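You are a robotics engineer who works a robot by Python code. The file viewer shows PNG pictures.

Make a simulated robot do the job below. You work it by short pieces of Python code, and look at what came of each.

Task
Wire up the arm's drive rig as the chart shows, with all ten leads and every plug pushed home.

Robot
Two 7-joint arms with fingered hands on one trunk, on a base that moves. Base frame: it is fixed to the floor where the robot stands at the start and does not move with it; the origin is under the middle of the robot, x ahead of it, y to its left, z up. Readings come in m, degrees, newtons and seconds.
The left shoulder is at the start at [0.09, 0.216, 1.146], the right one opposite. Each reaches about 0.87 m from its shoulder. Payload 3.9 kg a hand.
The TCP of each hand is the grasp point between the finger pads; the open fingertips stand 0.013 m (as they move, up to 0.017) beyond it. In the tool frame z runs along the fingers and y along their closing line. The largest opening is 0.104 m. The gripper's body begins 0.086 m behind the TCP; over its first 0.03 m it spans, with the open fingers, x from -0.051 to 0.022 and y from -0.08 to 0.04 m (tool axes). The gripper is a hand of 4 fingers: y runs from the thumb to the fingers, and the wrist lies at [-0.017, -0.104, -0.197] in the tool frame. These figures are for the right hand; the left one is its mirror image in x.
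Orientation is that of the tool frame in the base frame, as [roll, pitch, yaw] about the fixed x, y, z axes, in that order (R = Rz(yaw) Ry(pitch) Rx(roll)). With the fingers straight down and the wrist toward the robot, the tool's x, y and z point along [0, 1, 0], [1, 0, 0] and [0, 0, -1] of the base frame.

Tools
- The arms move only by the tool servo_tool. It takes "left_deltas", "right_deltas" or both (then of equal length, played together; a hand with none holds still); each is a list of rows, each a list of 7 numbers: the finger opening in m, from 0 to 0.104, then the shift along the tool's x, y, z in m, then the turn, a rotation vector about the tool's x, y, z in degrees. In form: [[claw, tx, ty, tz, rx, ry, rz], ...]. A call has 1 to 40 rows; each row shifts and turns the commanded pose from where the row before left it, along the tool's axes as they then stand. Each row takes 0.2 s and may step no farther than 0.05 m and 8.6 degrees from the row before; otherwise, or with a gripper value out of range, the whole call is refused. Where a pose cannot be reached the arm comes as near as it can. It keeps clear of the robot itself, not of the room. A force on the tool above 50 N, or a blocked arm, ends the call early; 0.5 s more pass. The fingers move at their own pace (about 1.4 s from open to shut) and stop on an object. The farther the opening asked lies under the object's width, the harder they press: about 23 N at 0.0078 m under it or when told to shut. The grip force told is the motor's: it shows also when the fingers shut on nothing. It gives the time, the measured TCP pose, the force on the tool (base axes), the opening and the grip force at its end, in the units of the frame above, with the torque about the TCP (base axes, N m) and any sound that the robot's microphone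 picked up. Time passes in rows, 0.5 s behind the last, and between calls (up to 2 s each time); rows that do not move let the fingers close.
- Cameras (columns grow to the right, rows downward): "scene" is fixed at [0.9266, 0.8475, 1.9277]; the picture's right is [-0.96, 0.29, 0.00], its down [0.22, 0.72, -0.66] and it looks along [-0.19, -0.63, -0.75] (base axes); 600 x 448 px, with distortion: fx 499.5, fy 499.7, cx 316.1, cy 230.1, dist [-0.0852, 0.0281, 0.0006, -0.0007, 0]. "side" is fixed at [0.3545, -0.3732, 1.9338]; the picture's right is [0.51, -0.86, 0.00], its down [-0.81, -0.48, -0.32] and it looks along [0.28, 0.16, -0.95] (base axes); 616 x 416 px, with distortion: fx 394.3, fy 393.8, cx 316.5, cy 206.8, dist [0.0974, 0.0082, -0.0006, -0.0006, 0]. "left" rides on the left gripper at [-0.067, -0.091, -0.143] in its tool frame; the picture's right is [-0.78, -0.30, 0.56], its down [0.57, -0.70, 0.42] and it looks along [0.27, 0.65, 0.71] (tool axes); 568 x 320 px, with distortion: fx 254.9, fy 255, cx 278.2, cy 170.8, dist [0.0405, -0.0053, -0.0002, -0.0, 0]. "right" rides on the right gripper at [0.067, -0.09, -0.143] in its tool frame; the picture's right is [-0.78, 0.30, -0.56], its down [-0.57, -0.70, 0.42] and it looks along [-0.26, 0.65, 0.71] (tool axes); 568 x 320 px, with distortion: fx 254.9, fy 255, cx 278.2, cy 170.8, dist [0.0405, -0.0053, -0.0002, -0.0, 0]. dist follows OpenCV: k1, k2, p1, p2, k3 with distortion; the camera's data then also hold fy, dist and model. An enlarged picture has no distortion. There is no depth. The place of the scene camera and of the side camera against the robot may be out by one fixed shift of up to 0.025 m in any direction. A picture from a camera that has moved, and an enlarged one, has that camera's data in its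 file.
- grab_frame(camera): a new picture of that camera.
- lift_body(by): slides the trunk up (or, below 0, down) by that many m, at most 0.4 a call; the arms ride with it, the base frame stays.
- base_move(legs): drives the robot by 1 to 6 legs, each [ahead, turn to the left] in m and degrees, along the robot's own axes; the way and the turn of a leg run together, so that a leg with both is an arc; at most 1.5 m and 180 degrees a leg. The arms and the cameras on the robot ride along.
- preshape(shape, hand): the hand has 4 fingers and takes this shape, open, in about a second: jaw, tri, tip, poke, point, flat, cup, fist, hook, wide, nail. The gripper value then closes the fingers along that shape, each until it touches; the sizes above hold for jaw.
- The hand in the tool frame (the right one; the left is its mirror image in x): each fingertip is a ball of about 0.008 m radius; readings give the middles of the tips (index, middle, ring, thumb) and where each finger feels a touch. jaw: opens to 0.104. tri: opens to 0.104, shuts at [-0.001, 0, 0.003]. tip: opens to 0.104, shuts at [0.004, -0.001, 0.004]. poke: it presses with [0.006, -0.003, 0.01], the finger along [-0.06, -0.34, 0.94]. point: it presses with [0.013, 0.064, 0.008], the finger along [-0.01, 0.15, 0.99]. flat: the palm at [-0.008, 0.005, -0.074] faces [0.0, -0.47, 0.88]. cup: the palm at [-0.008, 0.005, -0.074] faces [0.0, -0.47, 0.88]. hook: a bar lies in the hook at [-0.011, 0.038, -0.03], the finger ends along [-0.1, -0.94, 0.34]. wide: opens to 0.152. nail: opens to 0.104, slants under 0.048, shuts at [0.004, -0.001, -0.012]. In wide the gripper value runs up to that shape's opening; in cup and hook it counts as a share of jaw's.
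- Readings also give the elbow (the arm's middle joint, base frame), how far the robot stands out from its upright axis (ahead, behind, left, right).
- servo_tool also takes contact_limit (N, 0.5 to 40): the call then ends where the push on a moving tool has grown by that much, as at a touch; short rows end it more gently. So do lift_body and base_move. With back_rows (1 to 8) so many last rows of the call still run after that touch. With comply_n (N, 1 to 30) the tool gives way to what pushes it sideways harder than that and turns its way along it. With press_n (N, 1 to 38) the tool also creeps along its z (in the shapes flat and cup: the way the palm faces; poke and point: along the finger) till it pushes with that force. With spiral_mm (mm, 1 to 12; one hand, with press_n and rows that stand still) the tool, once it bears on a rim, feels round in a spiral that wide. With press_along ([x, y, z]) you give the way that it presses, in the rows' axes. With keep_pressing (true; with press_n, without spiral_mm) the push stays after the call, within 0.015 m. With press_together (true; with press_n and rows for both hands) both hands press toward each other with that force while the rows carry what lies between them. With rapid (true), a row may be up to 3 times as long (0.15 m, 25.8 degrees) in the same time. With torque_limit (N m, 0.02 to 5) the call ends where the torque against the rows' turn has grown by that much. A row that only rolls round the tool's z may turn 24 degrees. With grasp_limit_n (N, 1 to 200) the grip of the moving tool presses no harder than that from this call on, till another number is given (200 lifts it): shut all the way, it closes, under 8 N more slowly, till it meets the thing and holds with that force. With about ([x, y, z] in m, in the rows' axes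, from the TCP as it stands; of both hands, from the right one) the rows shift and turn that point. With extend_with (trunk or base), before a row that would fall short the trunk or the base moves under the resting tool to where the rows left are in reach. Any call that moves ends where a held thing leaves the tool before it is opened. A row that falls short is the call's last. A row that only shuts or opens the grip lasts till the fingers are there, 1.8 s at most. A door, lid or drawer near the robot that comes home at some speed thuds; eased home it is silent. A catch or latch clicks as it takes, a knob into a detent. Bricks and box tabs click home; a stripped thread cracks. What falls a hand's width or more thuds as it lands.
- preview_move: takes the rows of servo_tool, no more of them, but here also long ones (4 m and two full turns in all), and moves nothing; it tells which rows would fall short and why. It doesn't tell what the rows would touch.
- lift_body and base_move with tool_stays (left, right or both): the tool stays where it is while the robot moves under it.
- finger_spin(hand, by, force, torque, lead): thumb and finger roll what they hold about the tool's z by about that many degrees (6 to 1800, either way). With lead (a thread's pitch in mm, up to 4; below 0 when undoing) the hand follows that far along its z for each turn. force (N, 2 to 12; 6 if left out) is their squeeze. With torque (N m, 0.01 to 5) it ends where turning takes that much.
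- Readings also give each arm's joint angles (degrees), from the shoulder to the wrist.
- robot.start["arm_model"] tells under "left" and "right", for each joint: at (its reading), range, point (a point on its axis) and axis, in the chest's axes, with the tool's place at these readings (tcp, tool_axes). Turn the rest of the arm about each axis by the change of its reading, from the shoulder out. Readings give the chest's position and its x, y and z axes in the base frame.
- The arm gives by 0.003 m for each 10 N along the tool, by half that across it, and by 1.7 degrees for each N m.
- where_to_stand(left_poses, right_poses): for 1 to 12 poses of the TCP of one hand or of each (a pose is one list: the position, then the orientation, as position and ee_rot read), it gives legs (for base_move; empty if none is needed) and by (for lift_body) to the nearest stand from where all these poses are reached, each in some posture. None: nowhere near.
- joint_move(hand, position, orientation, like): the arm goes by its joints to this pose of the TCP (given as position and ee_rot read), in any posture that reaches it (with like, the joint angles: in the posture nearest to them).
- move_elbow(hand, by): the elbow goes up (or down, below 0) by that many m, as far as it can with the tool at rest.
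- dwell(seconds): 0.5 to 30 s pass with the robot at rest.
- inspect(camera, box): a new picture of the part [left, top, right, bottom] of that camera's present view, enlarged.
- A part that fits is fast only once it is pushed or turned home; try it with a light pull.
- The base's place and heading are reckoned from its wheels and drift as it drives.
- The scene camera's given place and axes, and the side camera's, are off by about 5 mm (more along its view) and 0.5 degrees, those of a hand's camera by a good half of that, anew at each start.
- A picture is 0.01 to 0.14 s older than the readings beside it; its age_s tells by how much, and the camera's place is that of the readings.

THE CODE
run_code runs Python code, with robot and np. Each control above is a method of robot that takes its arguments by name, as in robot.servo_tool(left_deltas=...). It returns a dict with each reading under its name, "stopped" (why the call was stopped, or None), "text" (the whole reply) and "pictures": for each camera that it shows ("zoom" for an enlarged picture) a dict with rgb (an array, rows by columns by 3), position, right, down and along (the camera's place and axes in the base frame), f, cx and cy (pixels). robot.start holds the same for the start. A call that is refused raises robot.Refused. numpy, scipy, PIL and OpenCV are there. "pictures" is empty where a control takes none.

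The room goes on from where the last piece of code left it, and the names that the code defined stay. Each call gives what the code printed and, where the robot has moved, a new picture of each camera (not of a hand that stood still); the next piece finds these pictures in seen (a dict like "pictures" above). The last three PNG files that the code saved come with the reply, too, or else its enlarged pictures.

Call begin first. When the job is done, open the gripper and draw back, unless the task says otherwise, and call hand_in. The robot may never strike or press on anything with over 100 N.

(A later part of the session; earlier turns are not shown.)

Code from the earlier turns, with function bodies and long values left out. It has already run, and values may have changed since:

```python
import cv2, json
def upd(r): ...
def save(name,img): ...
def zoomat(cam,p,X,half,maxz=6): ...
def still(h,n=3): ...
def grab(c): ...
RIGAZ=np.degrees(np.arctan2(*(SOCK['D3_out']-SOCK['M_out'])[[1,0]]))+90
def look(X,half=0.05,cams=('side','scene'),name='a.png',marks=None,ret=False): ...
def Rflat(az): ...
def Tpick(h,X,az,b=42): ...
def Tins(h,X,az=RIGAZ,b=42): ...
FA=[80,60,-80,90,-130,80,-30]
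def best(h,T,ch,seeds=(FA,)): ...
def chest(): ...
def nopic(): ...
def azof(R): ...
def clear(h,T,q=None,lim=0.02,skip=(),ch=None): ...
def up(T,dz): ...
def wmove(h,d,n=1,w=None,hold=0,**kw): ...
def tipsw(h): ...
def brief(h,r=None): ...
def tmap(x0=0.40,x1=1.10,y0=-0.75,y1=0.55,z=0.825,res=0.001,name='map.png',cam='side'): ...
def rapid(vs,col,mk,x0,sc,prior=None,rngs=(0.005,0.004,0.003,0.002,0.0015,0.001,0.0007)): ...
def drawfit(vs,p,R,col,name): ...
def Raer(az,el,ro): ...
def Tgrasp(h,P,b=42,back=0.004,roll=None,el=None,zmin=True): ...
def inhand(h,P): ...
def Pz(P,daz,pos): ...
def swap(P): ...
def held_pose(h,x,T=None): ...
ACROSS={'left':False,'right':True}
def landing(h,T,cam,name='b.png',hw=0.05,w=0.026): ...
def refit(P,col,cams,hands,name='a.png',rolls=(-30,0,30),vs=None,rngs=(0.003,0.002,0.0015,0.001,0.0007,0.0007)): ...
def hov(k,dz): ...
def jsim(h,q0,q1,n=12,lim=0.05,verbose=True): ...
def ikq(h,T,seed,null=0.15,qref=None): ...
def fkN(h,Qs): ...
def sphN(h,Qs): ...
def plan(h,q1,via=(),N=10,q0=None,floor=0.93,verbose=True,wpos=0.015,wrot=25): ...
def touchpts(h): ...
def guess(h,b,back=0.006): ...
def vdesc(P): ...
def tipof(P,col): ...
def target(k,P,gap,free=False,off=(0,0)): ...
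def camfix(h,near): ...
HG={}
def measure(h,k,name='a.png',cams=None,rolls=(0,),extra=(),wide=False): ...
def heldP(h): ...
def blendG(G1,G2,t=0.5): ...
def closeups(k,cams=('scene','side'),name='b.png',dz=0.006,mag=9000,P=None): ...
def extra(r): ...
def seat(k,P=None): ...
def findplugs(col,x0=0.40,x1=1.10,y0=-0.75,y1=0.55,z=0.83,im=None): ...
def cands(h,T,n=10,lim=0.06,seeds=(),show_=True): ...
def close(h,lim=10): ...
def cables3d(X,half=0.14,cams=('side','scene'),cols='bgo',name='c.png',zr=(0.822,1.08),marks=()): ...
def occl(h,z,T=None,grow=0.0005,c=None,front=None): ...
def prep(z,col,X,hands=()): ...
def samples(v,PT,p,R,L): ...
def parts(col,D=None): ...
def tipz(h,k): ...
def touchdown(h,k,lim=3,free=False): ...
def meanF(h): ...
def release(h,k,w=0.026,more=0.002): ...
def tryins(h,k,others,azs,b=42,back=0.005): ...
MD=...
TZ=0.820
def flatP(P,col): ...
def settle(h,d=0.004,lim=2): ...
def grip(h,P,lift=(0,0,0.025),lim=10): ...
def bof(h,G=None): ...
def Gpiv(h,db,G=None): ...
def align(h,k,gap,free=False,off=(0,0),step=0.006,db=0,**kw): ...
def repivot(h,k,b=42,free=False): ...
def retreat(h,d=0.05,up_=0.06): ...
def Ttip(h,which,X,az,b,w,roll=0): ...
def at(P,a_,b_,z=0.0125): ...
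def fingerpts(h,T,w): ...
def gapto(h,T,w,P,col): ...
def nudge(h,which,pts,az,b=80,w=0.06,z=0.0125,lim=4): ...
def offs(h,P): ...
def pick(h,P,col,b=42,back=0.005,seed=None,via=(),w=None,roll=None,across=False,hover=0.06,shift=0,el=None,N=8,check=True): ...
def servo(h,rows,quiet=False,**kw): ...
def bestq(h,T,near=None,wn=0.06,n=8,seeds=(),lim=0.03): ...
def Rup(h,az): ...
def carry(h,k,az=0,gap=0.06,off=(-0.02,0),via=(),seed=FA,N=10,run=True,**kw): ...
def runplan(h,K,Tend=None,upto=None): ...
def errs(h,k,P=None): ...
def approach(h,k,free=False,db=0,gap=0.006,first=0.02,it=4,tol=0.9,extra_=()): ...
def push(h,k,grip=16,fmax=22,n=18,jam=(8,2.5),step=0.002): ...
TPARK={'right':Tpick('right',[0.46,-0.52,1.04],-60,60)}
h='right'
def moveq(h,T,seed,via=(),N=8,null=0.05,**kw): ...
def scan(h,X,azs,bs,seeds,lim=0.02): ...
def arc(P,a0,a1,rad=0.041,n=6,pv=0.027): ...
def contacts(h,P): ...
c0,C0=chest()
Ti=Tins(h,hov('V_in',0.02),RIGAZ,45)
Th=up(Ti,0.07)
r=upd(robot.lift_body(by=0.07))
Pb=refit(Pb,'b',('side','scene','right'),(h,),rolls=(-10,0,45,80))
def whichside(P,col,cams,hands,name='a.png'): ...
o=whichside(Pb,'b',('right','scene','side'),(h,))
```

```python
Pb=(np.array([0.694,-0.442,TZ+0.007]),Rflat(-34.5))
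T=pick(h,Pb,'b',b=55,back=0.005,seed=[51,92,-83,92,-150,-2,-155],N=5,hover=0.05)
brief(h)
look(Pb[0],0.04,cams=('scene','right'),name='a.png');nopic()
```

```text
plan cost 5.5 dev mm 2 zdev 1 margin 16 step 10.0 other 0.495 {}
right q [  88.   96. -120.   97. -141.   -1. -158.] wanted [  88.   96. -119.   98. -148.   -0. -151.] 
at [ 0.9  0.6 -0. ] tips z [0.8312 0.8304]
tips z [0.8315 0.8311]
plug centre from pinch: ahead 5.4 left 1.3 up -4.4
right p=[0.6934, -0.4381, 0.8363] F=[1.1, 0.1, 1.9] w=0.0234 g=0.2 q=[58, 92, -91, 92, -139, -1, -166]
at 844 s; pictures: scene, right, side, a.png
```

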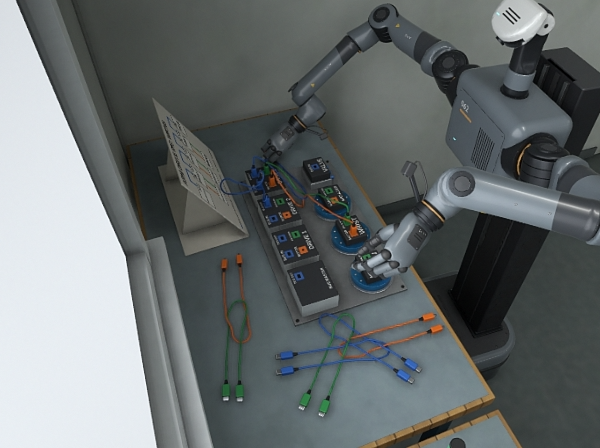

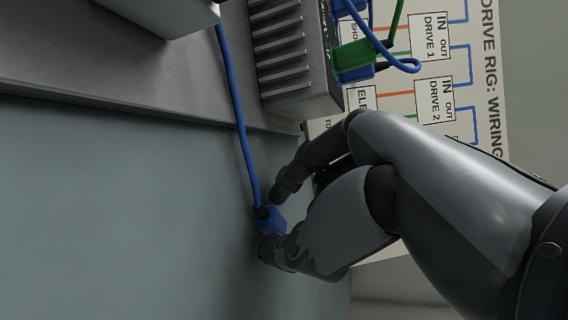

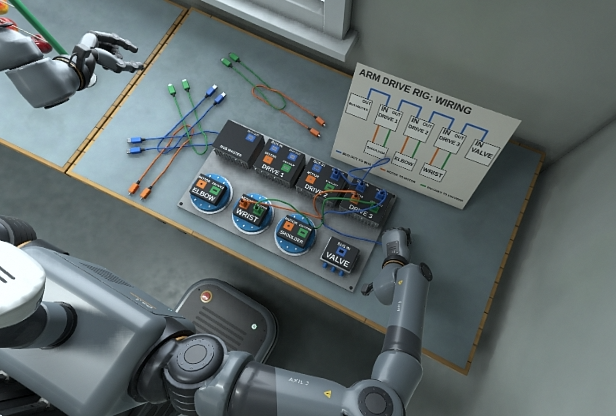

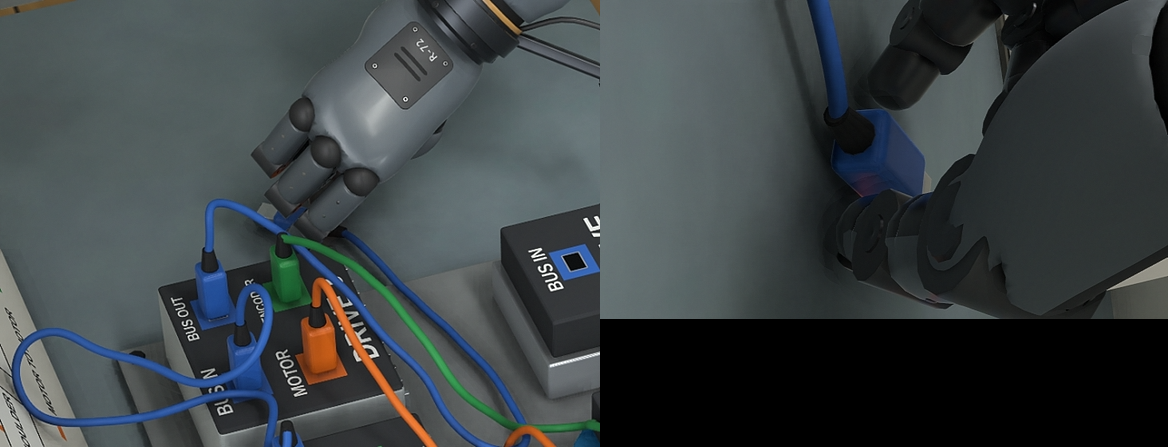

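```python
def grip2(h,P,col,lift=(0,0,0.015),lim=16,cams=None):
    wd=MD[col][2 if ACROSS[h] else 1]
    wmove(h,[0,0,0.0004]);servo(h,[[wd+0.0035,0,0,0,0,0,0]]*3,quiet=True,grasp_limit_n=8)
    for i in range(4):
        if meanF(h)[2]>2:break
        wmove(h,[0,0,-0.0007],n=1,hold=3)
    print('tips z',tipsw(h)[:,2],meanF(h),offs(h,P))
    ok=grip(h,P,lift=lift,lim=12)
    if ok:
        servo(h,[[0,0,0,0,0,0,0]]*3,quiet=True,grasp_limit_n=lim)
        P2=refit(heldP(h),col,cams or (h,'side','scene'),(h,),rolls=(0,));HG[h]=inhand(h,P2);print('contacts',contacts(h,P2),'b',round(bof(h)))
    return ok
ok=grip2(h,Pb,'b');brief(h);nopic()
```

```text
tips z [0.8303 0.8323] [-0.38 -0.28  2.74] plug centre from pinch: ahead 5.9 left 1.1 up -4.2
right p=[0.6949, -0.4386, 0.8353] F=[2.0, 1.0, 2.1] w=0.0164 g=12.1 q=[57, 92, -90, 92, -139, -1, -166] | right_touch: [[0.0085, 0.009, 0.0046], -, -, [0.0005, -0.0073, 0.002]]
contact span 16.7 (array([0.0056, 0.008 , 0.0028]), array([ 0.0025, -0.0084,  0.0028]))
b p=[ 0.6957 -0.4427  0.8414] az=-32.2 el=-2.4 roll=-5.3 ['right', 'side', 'scene'] [23.8  0.7 18.5] alts [(43, -5)]
contacts [array([-7.1,  6.3,  3.2]), array([-7.4, -8.6,  2.7])] b 53
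right p=[0.6946, -0.4384, 0.849] F=[0.3, -0.6, 0.3] w=0.0144 g=6.9 q=[65, 94, -98, 93, -140, -1, -163]
at 853 s; pictures: scene, right, side, a.png
```

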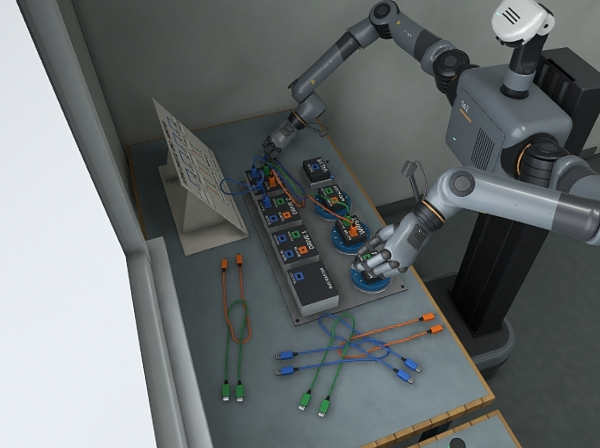

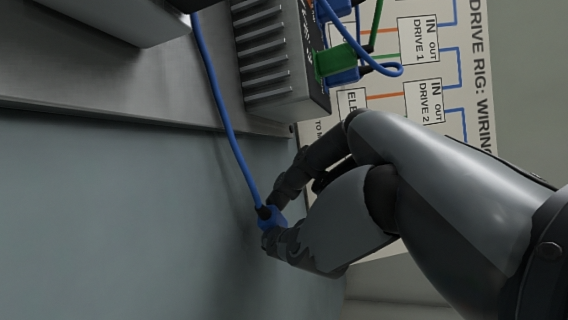

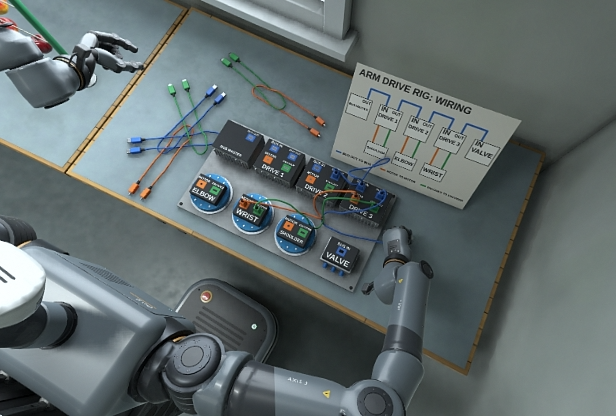

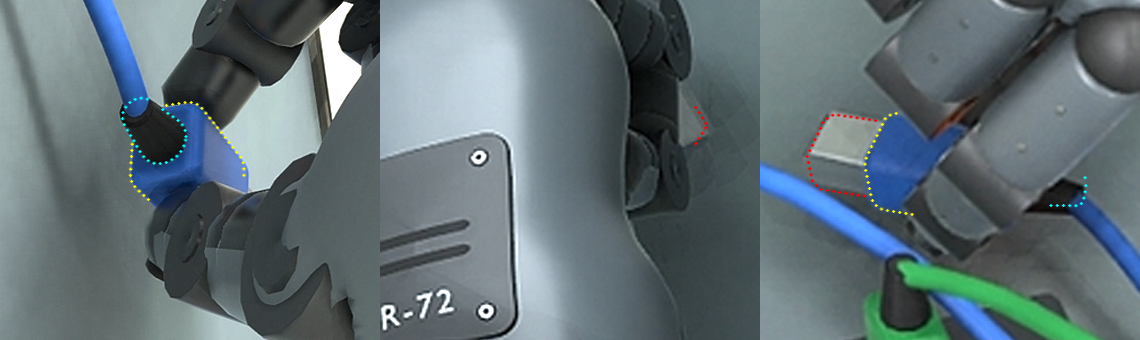

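```python
wmove(h,[0,-0.01,0.04],n=5,contact_limit=3)
moveq(h,Tpick(h,[0.68,-0.51,0.93],-85,55),[70,100,-90,100,-135,45,-135],N=5);still(h);print(meanF(h),touchpts(h))
look([0.66,-0.28,0.90],0.2,cams=('scene','side'),name='b.png');nopic()
```

```text
plan cost 1.2 dev mm 1 zdev 1 margin 19 step 11.0 other 0.494 {}
right q [  70.   96.  -87.  103. -144.   52. -128.] wanted [  64.   96.  -81.  102. -145.   53. -129.] 
[-0.31  0.81 -0.4 ] (array([0.0069, 0.0071, 0.0025]), array([ 0.0009, -0.0083,  0.0035]))
at 861 s; pictures: scene, right, side, b.png
```

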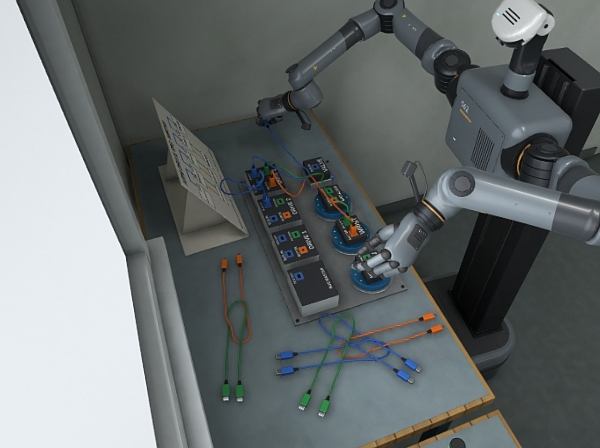

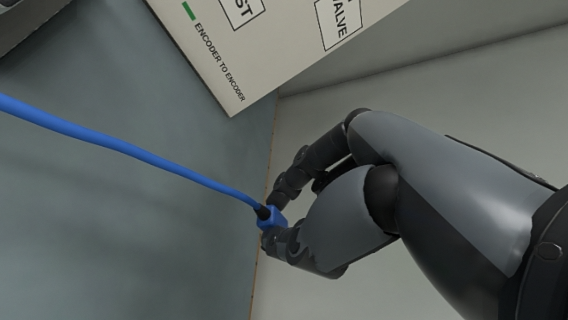

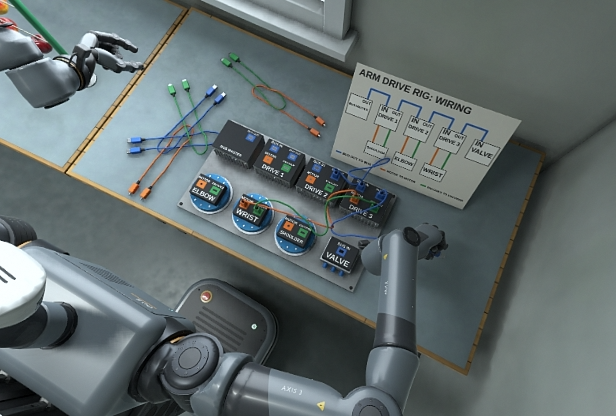

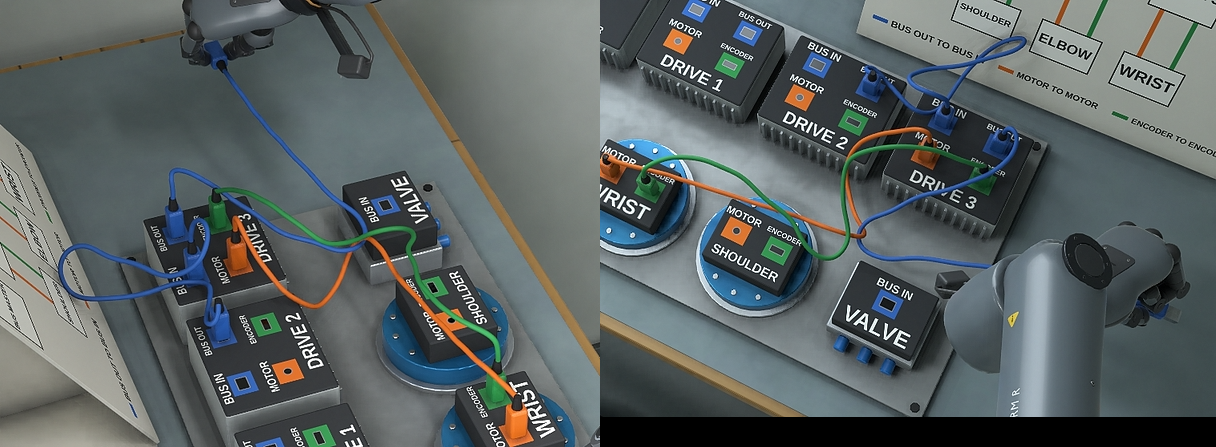

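```python
k='V_in'
carry(h,k,az=0,gap=0.05,off=(0.0,-0.03),via=[(0.63,-0.49,0.96)],seed=[65,86,-86,135,-146,91,10],N=9,run=False)
print(carry.K.round())
runplan(h,carry.K,carry.T);still(h);print(touchpts(h),meanF(h))
look([0.64,-0.28,0.90],0.2,cams=('scene','side'),name='b.png');P=measure(h,k,wide=True);print(contacts(h,P));nopic()
```

```text
ins q [  63.   84.  -88.  136. -153.   92.   21.] margin 8
plan cost 6.4 dev mm 7 zdev 5 margin 3 step 16.0 other 0.466 {}
[[  70.   96.  -87.  103. -144.   52. -128.]
 [  70.  100.  -86.  107. -142.   58. -112.]
 [  70.  103.  -85.  112. -140.   64.  -96.]
 [  70.  105.  -83.  116. -138.   69.  -80.]
 [  69.  105.  -82.  119. -135.   73.  -64.]
 [  69.  104.  -82.  123. -133.   77.  -48.]
 [  69.  103.  -80.  126. -132.   81.  -33.]
 [  68.  102.  -80.  130. -132.   84.  -19.]
 [  67.  100.  -79.  135. -137.   87.   -4.]
 [  64.   99.  -80.  141. -145.   87.   13.]]
right q [  60.   98.  -76.  142. -145.   88.   12.] wanted [  64.   99.  -80.  141. -145.   87.   13.] 
(array([0.0064, 0.0073, 0.0031]), array([ 0.002 , -0.0079,  0.0036])) [-0.1  -0.11 -0.23]
V_in: tip dx -12.0 dy -28.7 dz 50.4 | lean x -23.0 y -1.1 twist -0.0 | b 76 ['right', 'scene', 'side'] [30.9 30.9 32.6] g 6.8
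[array([-3.3,  8.8,  5.6]), array([-3.7, -7. ,  4.4])]
at 872 s; pictures: scene, right, side, b.png, a.png
```

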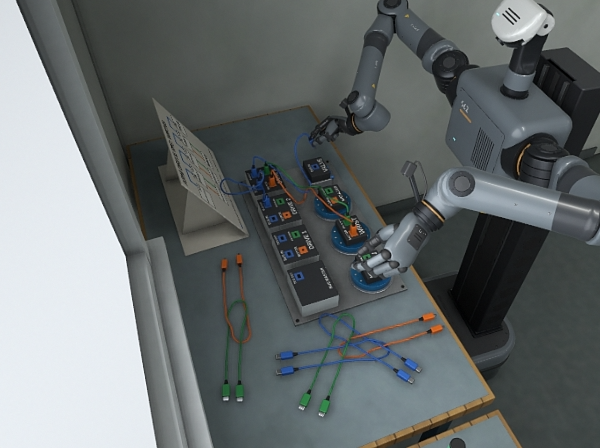

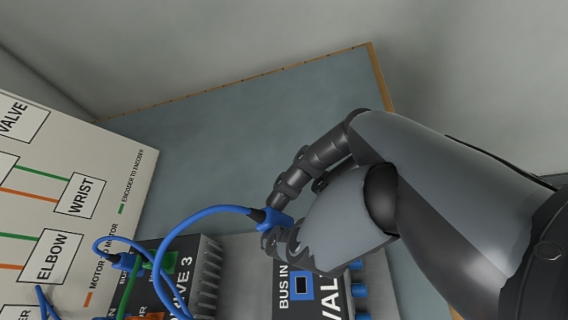

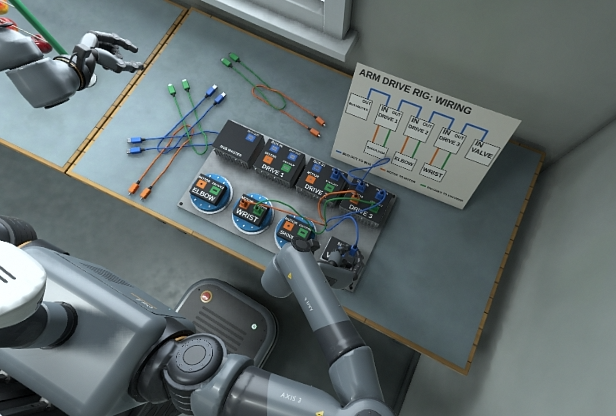

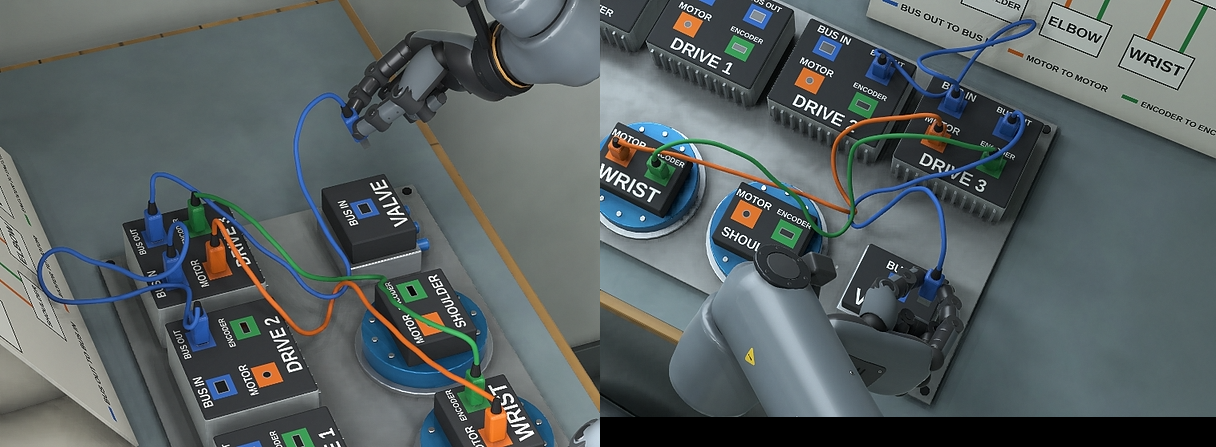

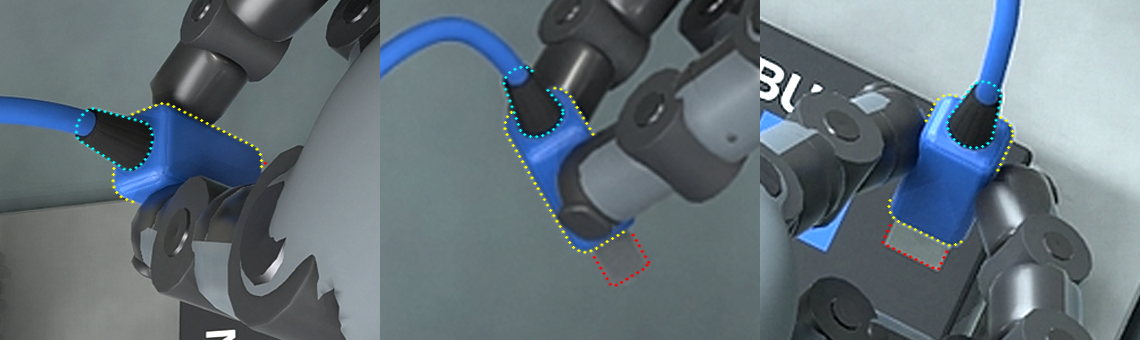

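```python
align(h,k,0.02,step=0.006,db=23,contact_limit=3.5);P=measure(h,k,wide=True)
db=bof(h)-54
align(h,k,0.006,step=0.004,db=db,contact_limit=3.5);P=measure(h,k);brief(h)
closeups(k);nopic()
```

```text
no camfix right
V_in: tip dx -0.7 dy -1.1 dz 17.4 | lean x -22.0 y -1.4 twist -1.8 | b 75 ['right', 'scene', 'side'] [30.5 27.   2.8] g 7.3
no camfix right
V_in: tip dx 0.4 dy 0.8 dz 6.9 | lean x -20.3 y -1.6 twist 1.8 | b 74 ['right', 'scene', 'side'] [30.  23.7 12.2] g 7.0
right p=[0.5779, -0.3023, 0.9183] F=[0.4, -0.4, -0.9] w=0.0141 g=7.0 q=[57, 87, -79, 138, -153, 92, 17]
at 875 s; pictures: scene, right, side, a.png, b.png
```

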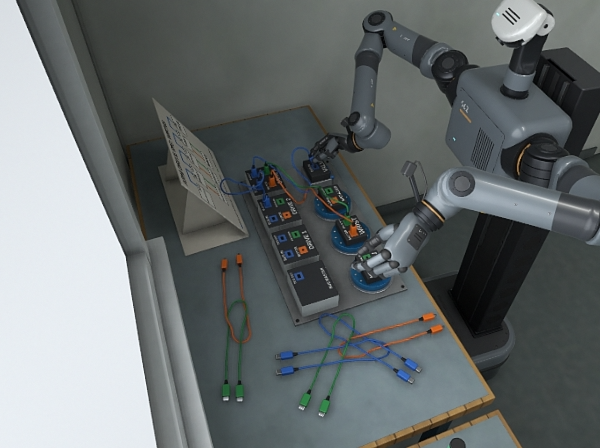

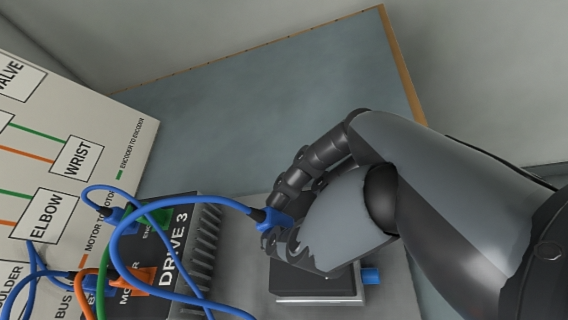

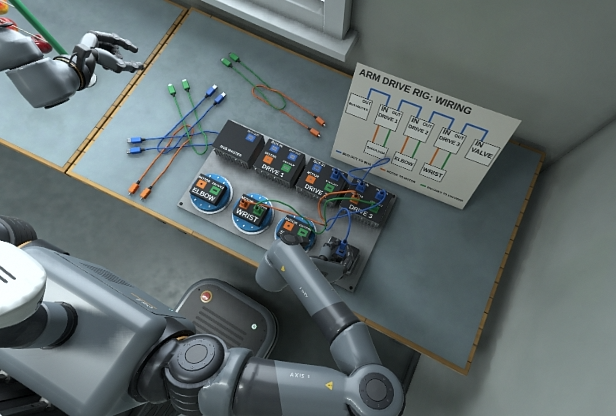

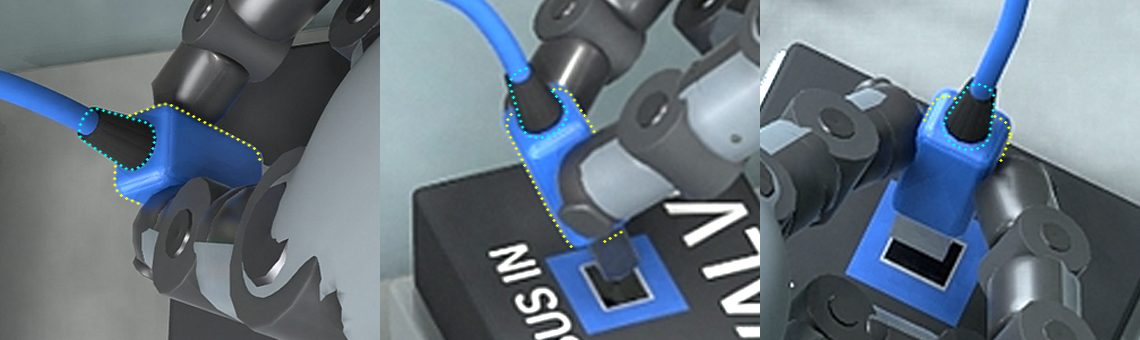

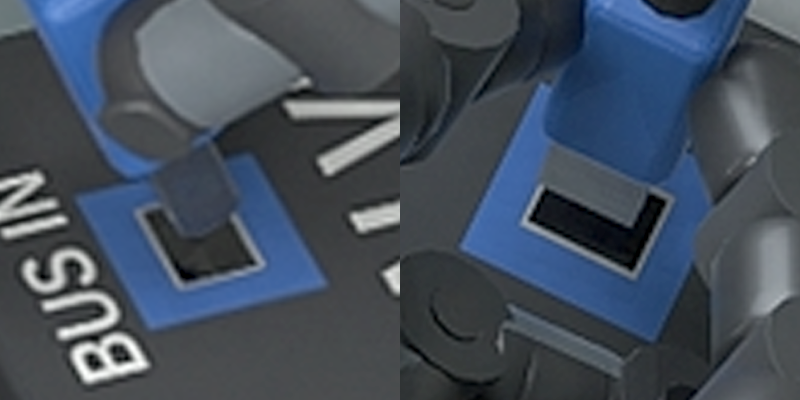

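```python
wmove(h,[-0.001,-0.0006,0],n=1,hold=1)
touchdown(h,k);P=measure(h,k);closeups(k);nopic()
```

```text
touch: tip z -0.3 [0.5, -1.3, 1.6] stopped 
no camfix right
V_in: tip dx -1.1 dy 0.3 dz -0.3 | lean x -22.0 y -0.0 twist 3.0 | b 76 ['right', 'scene', 'side'] [29.5 25.4  1.7] g 9.7
at 879 s; pictures: scene, right, side, a.png, b.png
```

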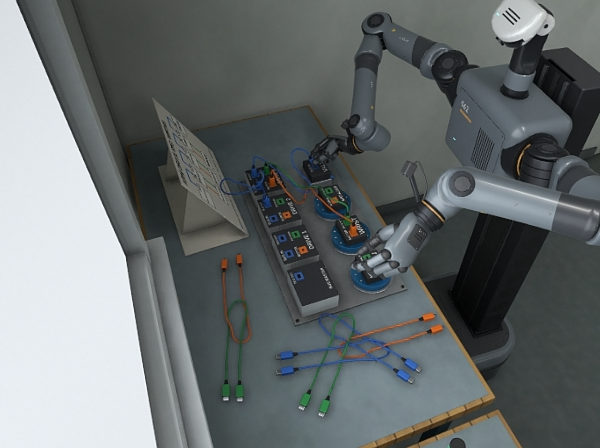

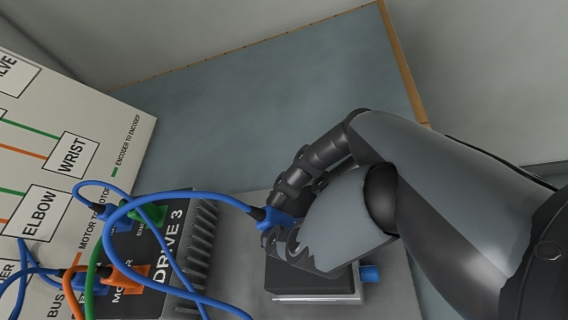

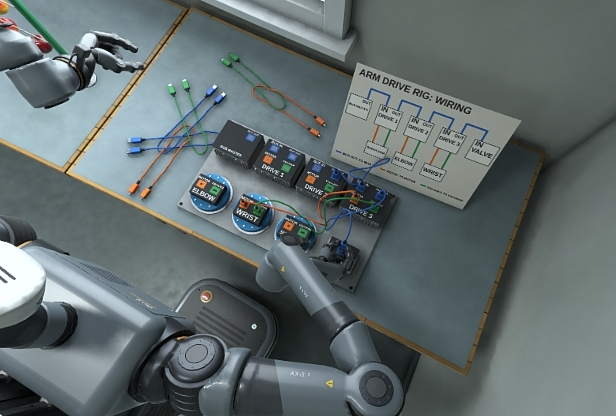

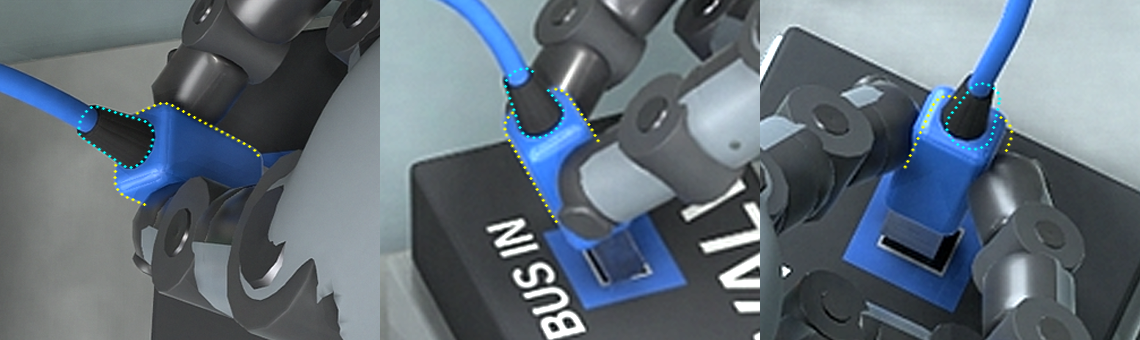

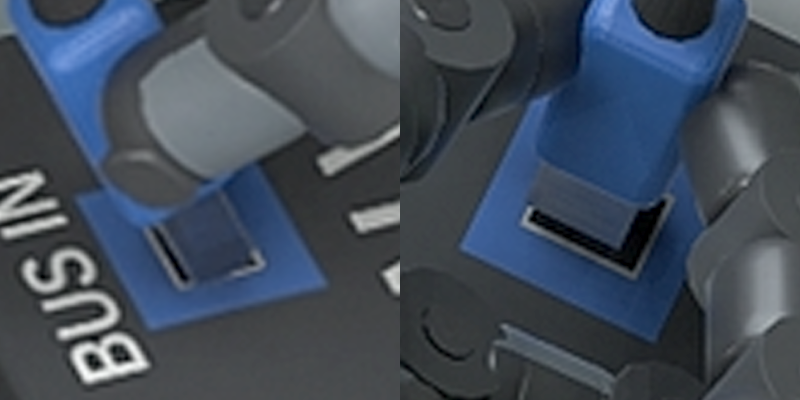

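```python
wmove(h,[0,0,0.002],n=1,hold=1);wmove(h,[0,-0.0014,0],n=1,hold=1)
touchdown(h,k);closeups(k);nopic()
```

```text
touch: tip z -1.2 [0.9, -0.5, 2.5] stopped
at 882 s; pictures: scene, side, b.png
```

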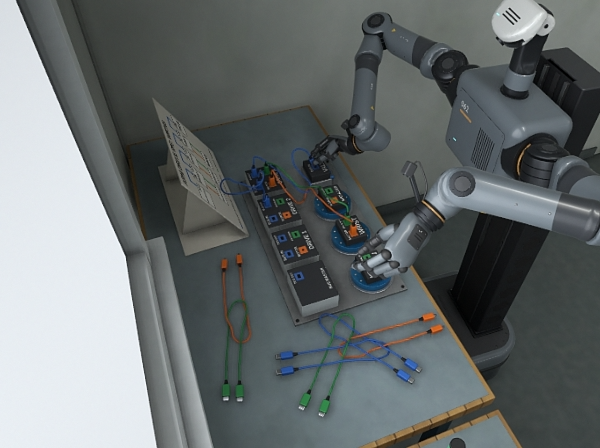

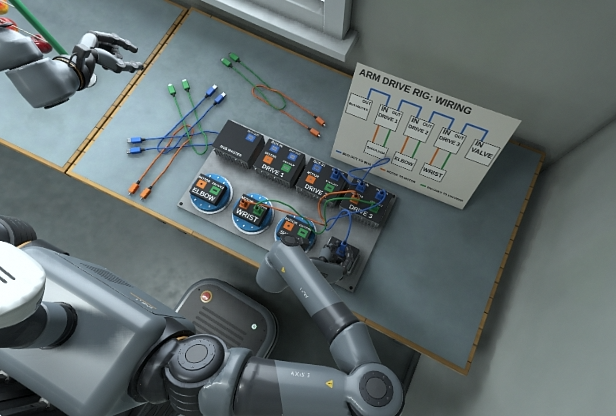

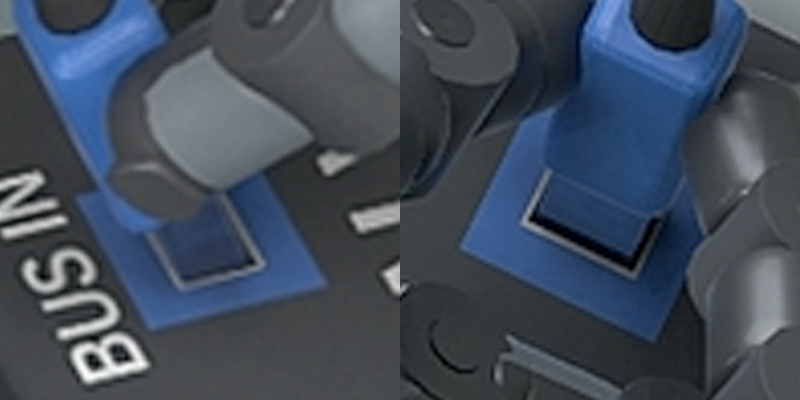

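```python
wmove(h,[0,0,-0.0012],n=1,hold=2);print(meanF(h))
P=measure(h,k,name=None)
repivot(h,k,49);still(h,1);print(meanF(h))
P=measure(h,k,wide=True);closeups(k);nopic()
```

```text
[0.46 1.1  2.92]
no camfix right
V_in: tip dx -0.3 dy -0.8 dz -1.2 | lean x -19.4 y -2.4 twist 3.1 | b 74 ['right', 'scene', 'side'] [29.4 25.  15.4] g 16.0
repivot F [2.8, 0.3, 2.1]
[2.03 0.14 1.06]
no camfix right
V_in: tip dx -0.2 dy -3.3 dz -3.9 | lean x -1.1 y -3.8 twist 0.9 | b 50 ['right', 'scene', 'side'] [20.5 22.5  4.6] g 15.9
at 884 s; pictures: scene, right, side, a.png, b.png
```

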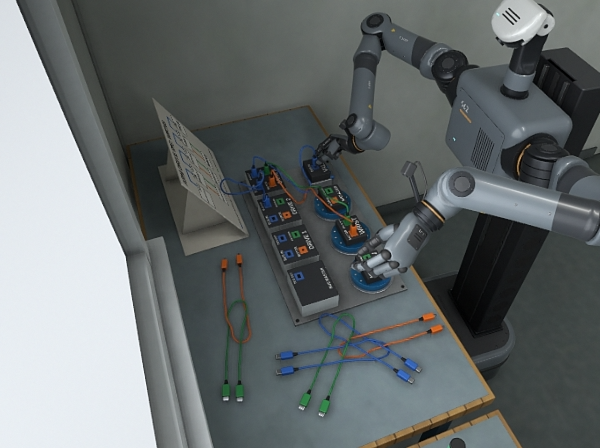

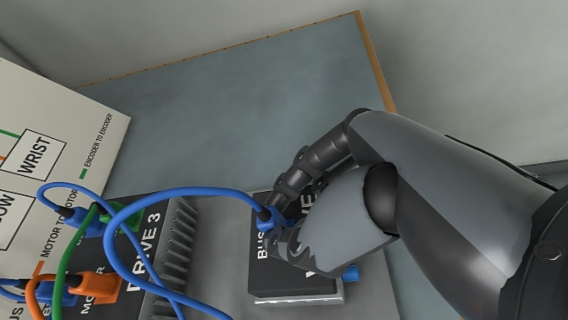

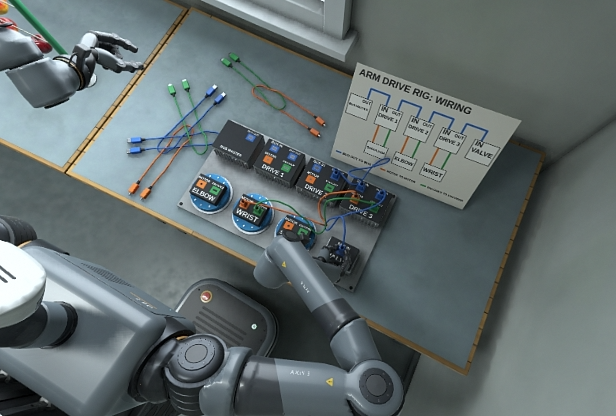

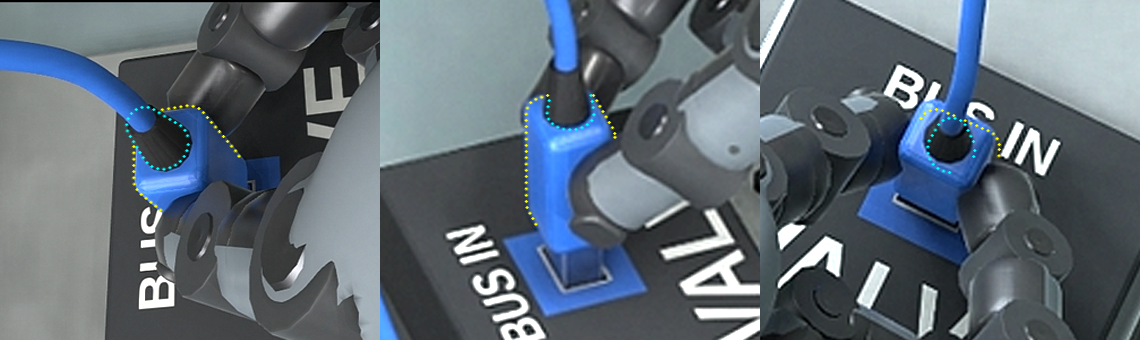

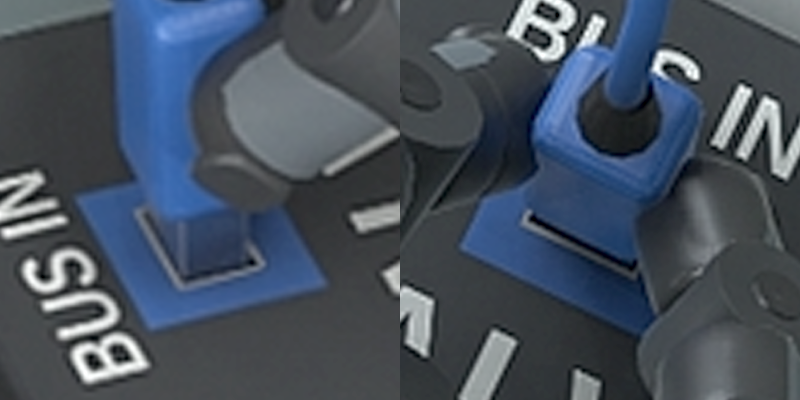

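```python
wmove(h,[0.0008,0,0],n=1,hold=1)
ok=push(h,k)
if ok:
    release(h,k,w=0.024);r=wmove(h,[-0.012,0,0.012],n=4,contact_limit=3);r=wmove(h,[0.0,0,0.06],n=8,contact_limit=3);brief(h,r)
closeups(k);nopic()
```

```text
right p=[0.5673, -0.3044, 0.8975] F=[0.0, -0.5, 10.5] w=0.0138 g=16.3 q=[55, 84, -79, 135, -151, 94, 17] | right_touch: [[0.0061, 0.0065, 0.0031], -, -, [0.0016, -0.0079, 0.0022]] | heard: snap
push 4.1mm/3.3N 6.1mm/6.1N 6.2mm/6.8N 7.7mm/8.6N 7.8mm/9.9N 11.0mm/12.6N 12.3mm/13.1N 14.2mm/10.9N heard: snap F [-1.08 -0.34 10.9 ] g 16.3 
home F [-1.8  -0.6  14.25] depth 14.7 
right p=[0.5551, -0.3045, 0.9683] F=[-0.3, 0.4, 0.1] w=0.0261 g=0.0 q=[61, 93, -72, 143, -138, 96, 12]
at 903 s; pictures: scene, right, side, b.png
```

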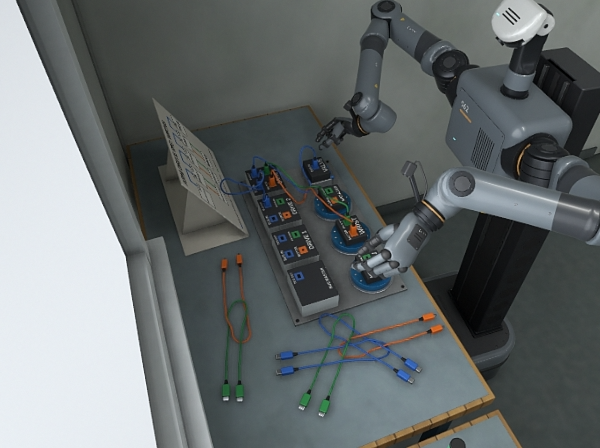

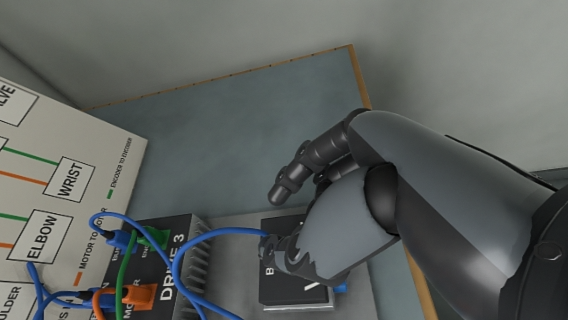

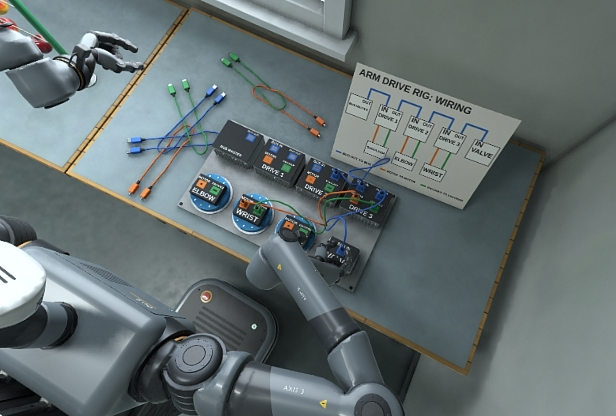

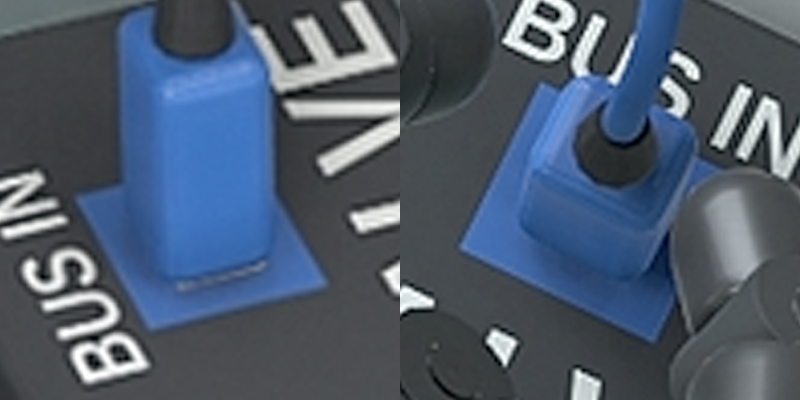

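```python
print(TPARK)
moveq(h,Tpick(h,[0.56,-0.56,1.12],-120,60),[70,110,-80,110,-130,75,-115],via=[(0.58,-0.42,1.08)],N=7)
r=upd(robot.lift_body(by=-0.07));print(chest()[0],extra(r))
tmap(0.38,1.05,-0.12,0.55,res=0.0007,name='map.png');look([0.66,0.29,0.83],0.10,cams=('side','scene'),name='a.png');nopic()
```

```text
{'right': (array([ 0.4605, -0.5213,  1.0448]), array([[-0.1912,  0.9456,  0.2634],
       [ 0.8568,  0.2917, -0.4252],
       [-0.4789,  0.1443, -0.8659]]))}
plan cost 4.1 dev mm 5 zdev 6 margin 1 step 21.0 other 0.427 {}
right q [  69.  117.  -62.  108. -120.   86. -133.] wanted [  64.  117.  -58.  108. -119.   85. -133.] 
[ 0.1128 -0.0009  1.1238]
at 911 s; pictures: scene, right, left, side, map.png, a.png
```

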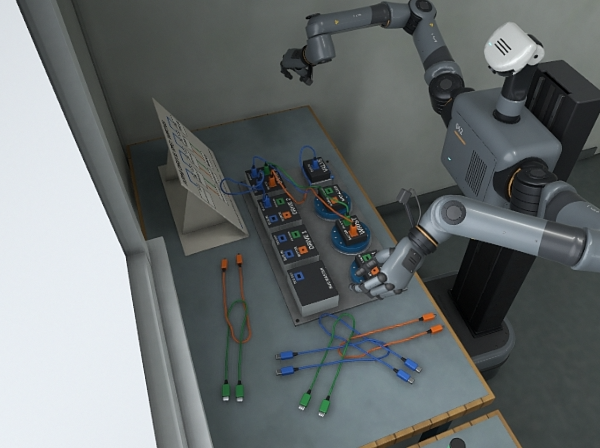

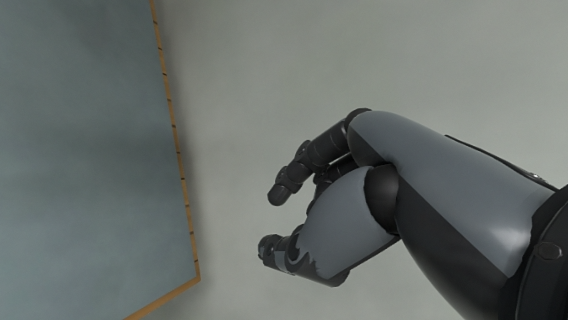

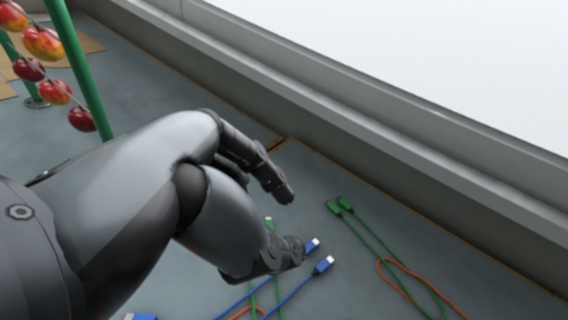

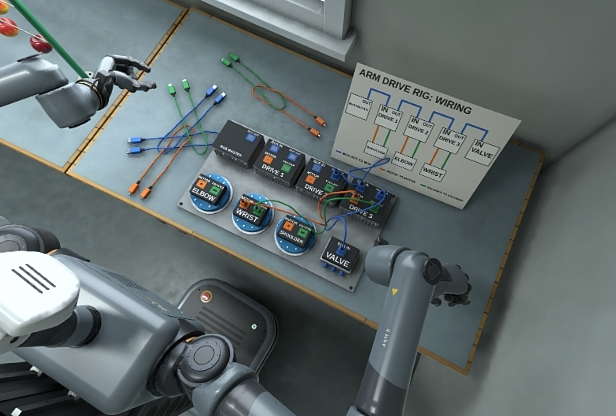

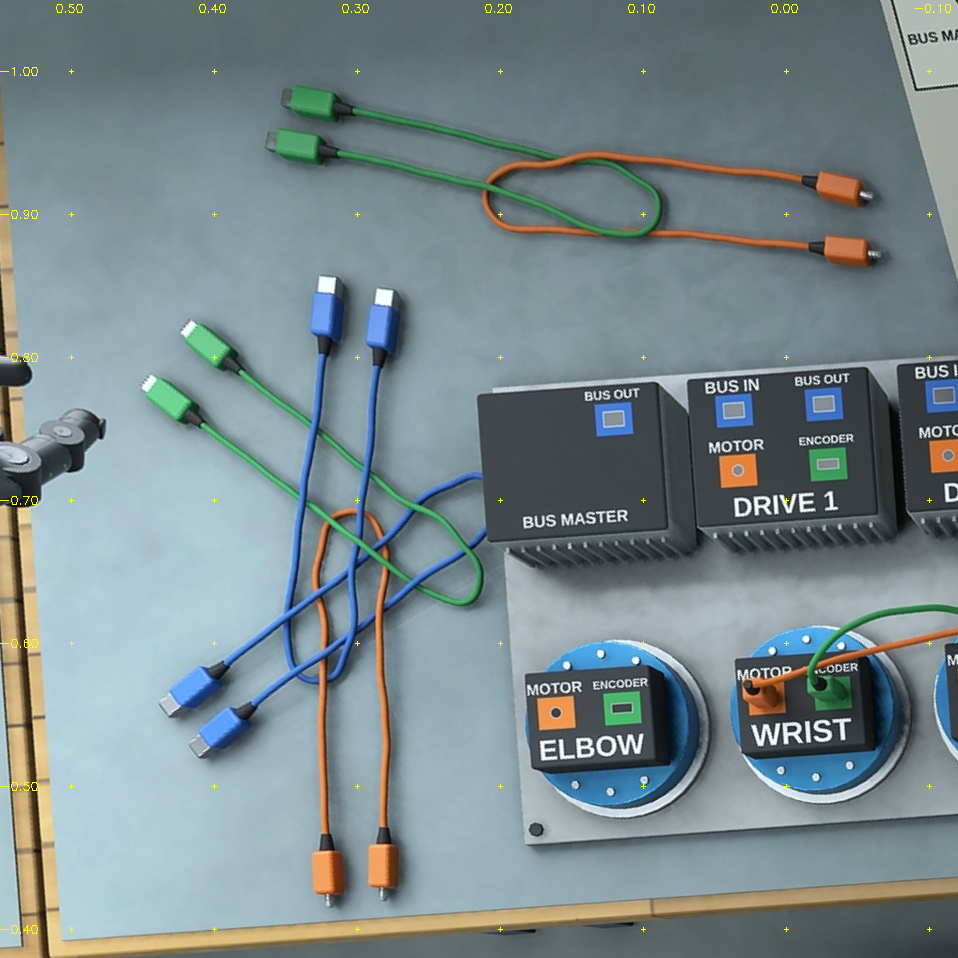

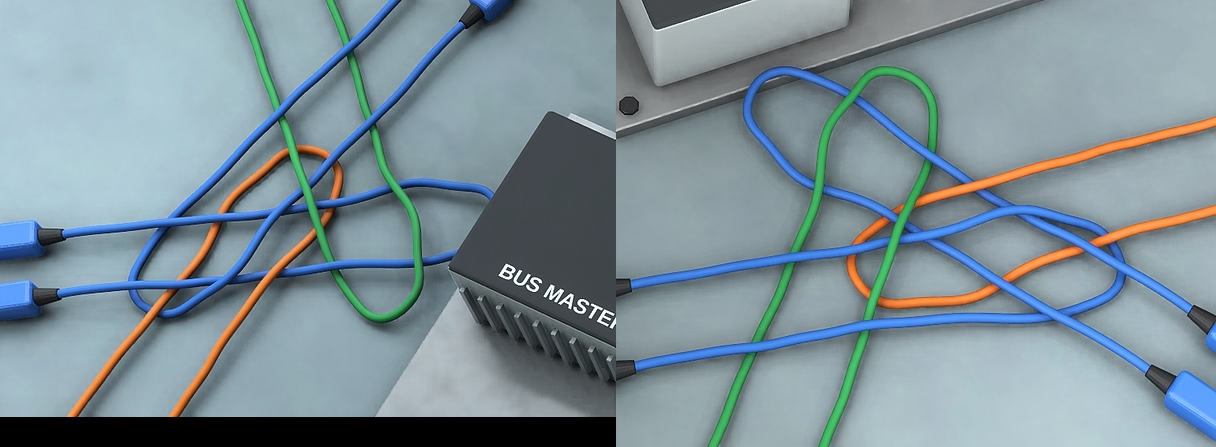

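```python
def bigzoom(X,half,cam,name,sc=1.6):
    z=zoomat(cam,grab(cam),X,half);im=cv2.resize(z['rgb'],None,fx=sc,fy=sc,interpolation=cv2.INTER_CUBIC);return im
ims=[]
for X in([0.60,0.32,0.825],[0.68,0.28,0.825]):
    ims.append(np.hstack([cv2.resize(bigzoom(X,0.05,c,None),(800,570)) for c in('side','scene')]))
save('a.png',ims[0]);save('b.png',ims[1]);nopic()
```

```text
at 911 s; pictures: a.png, b.png
```

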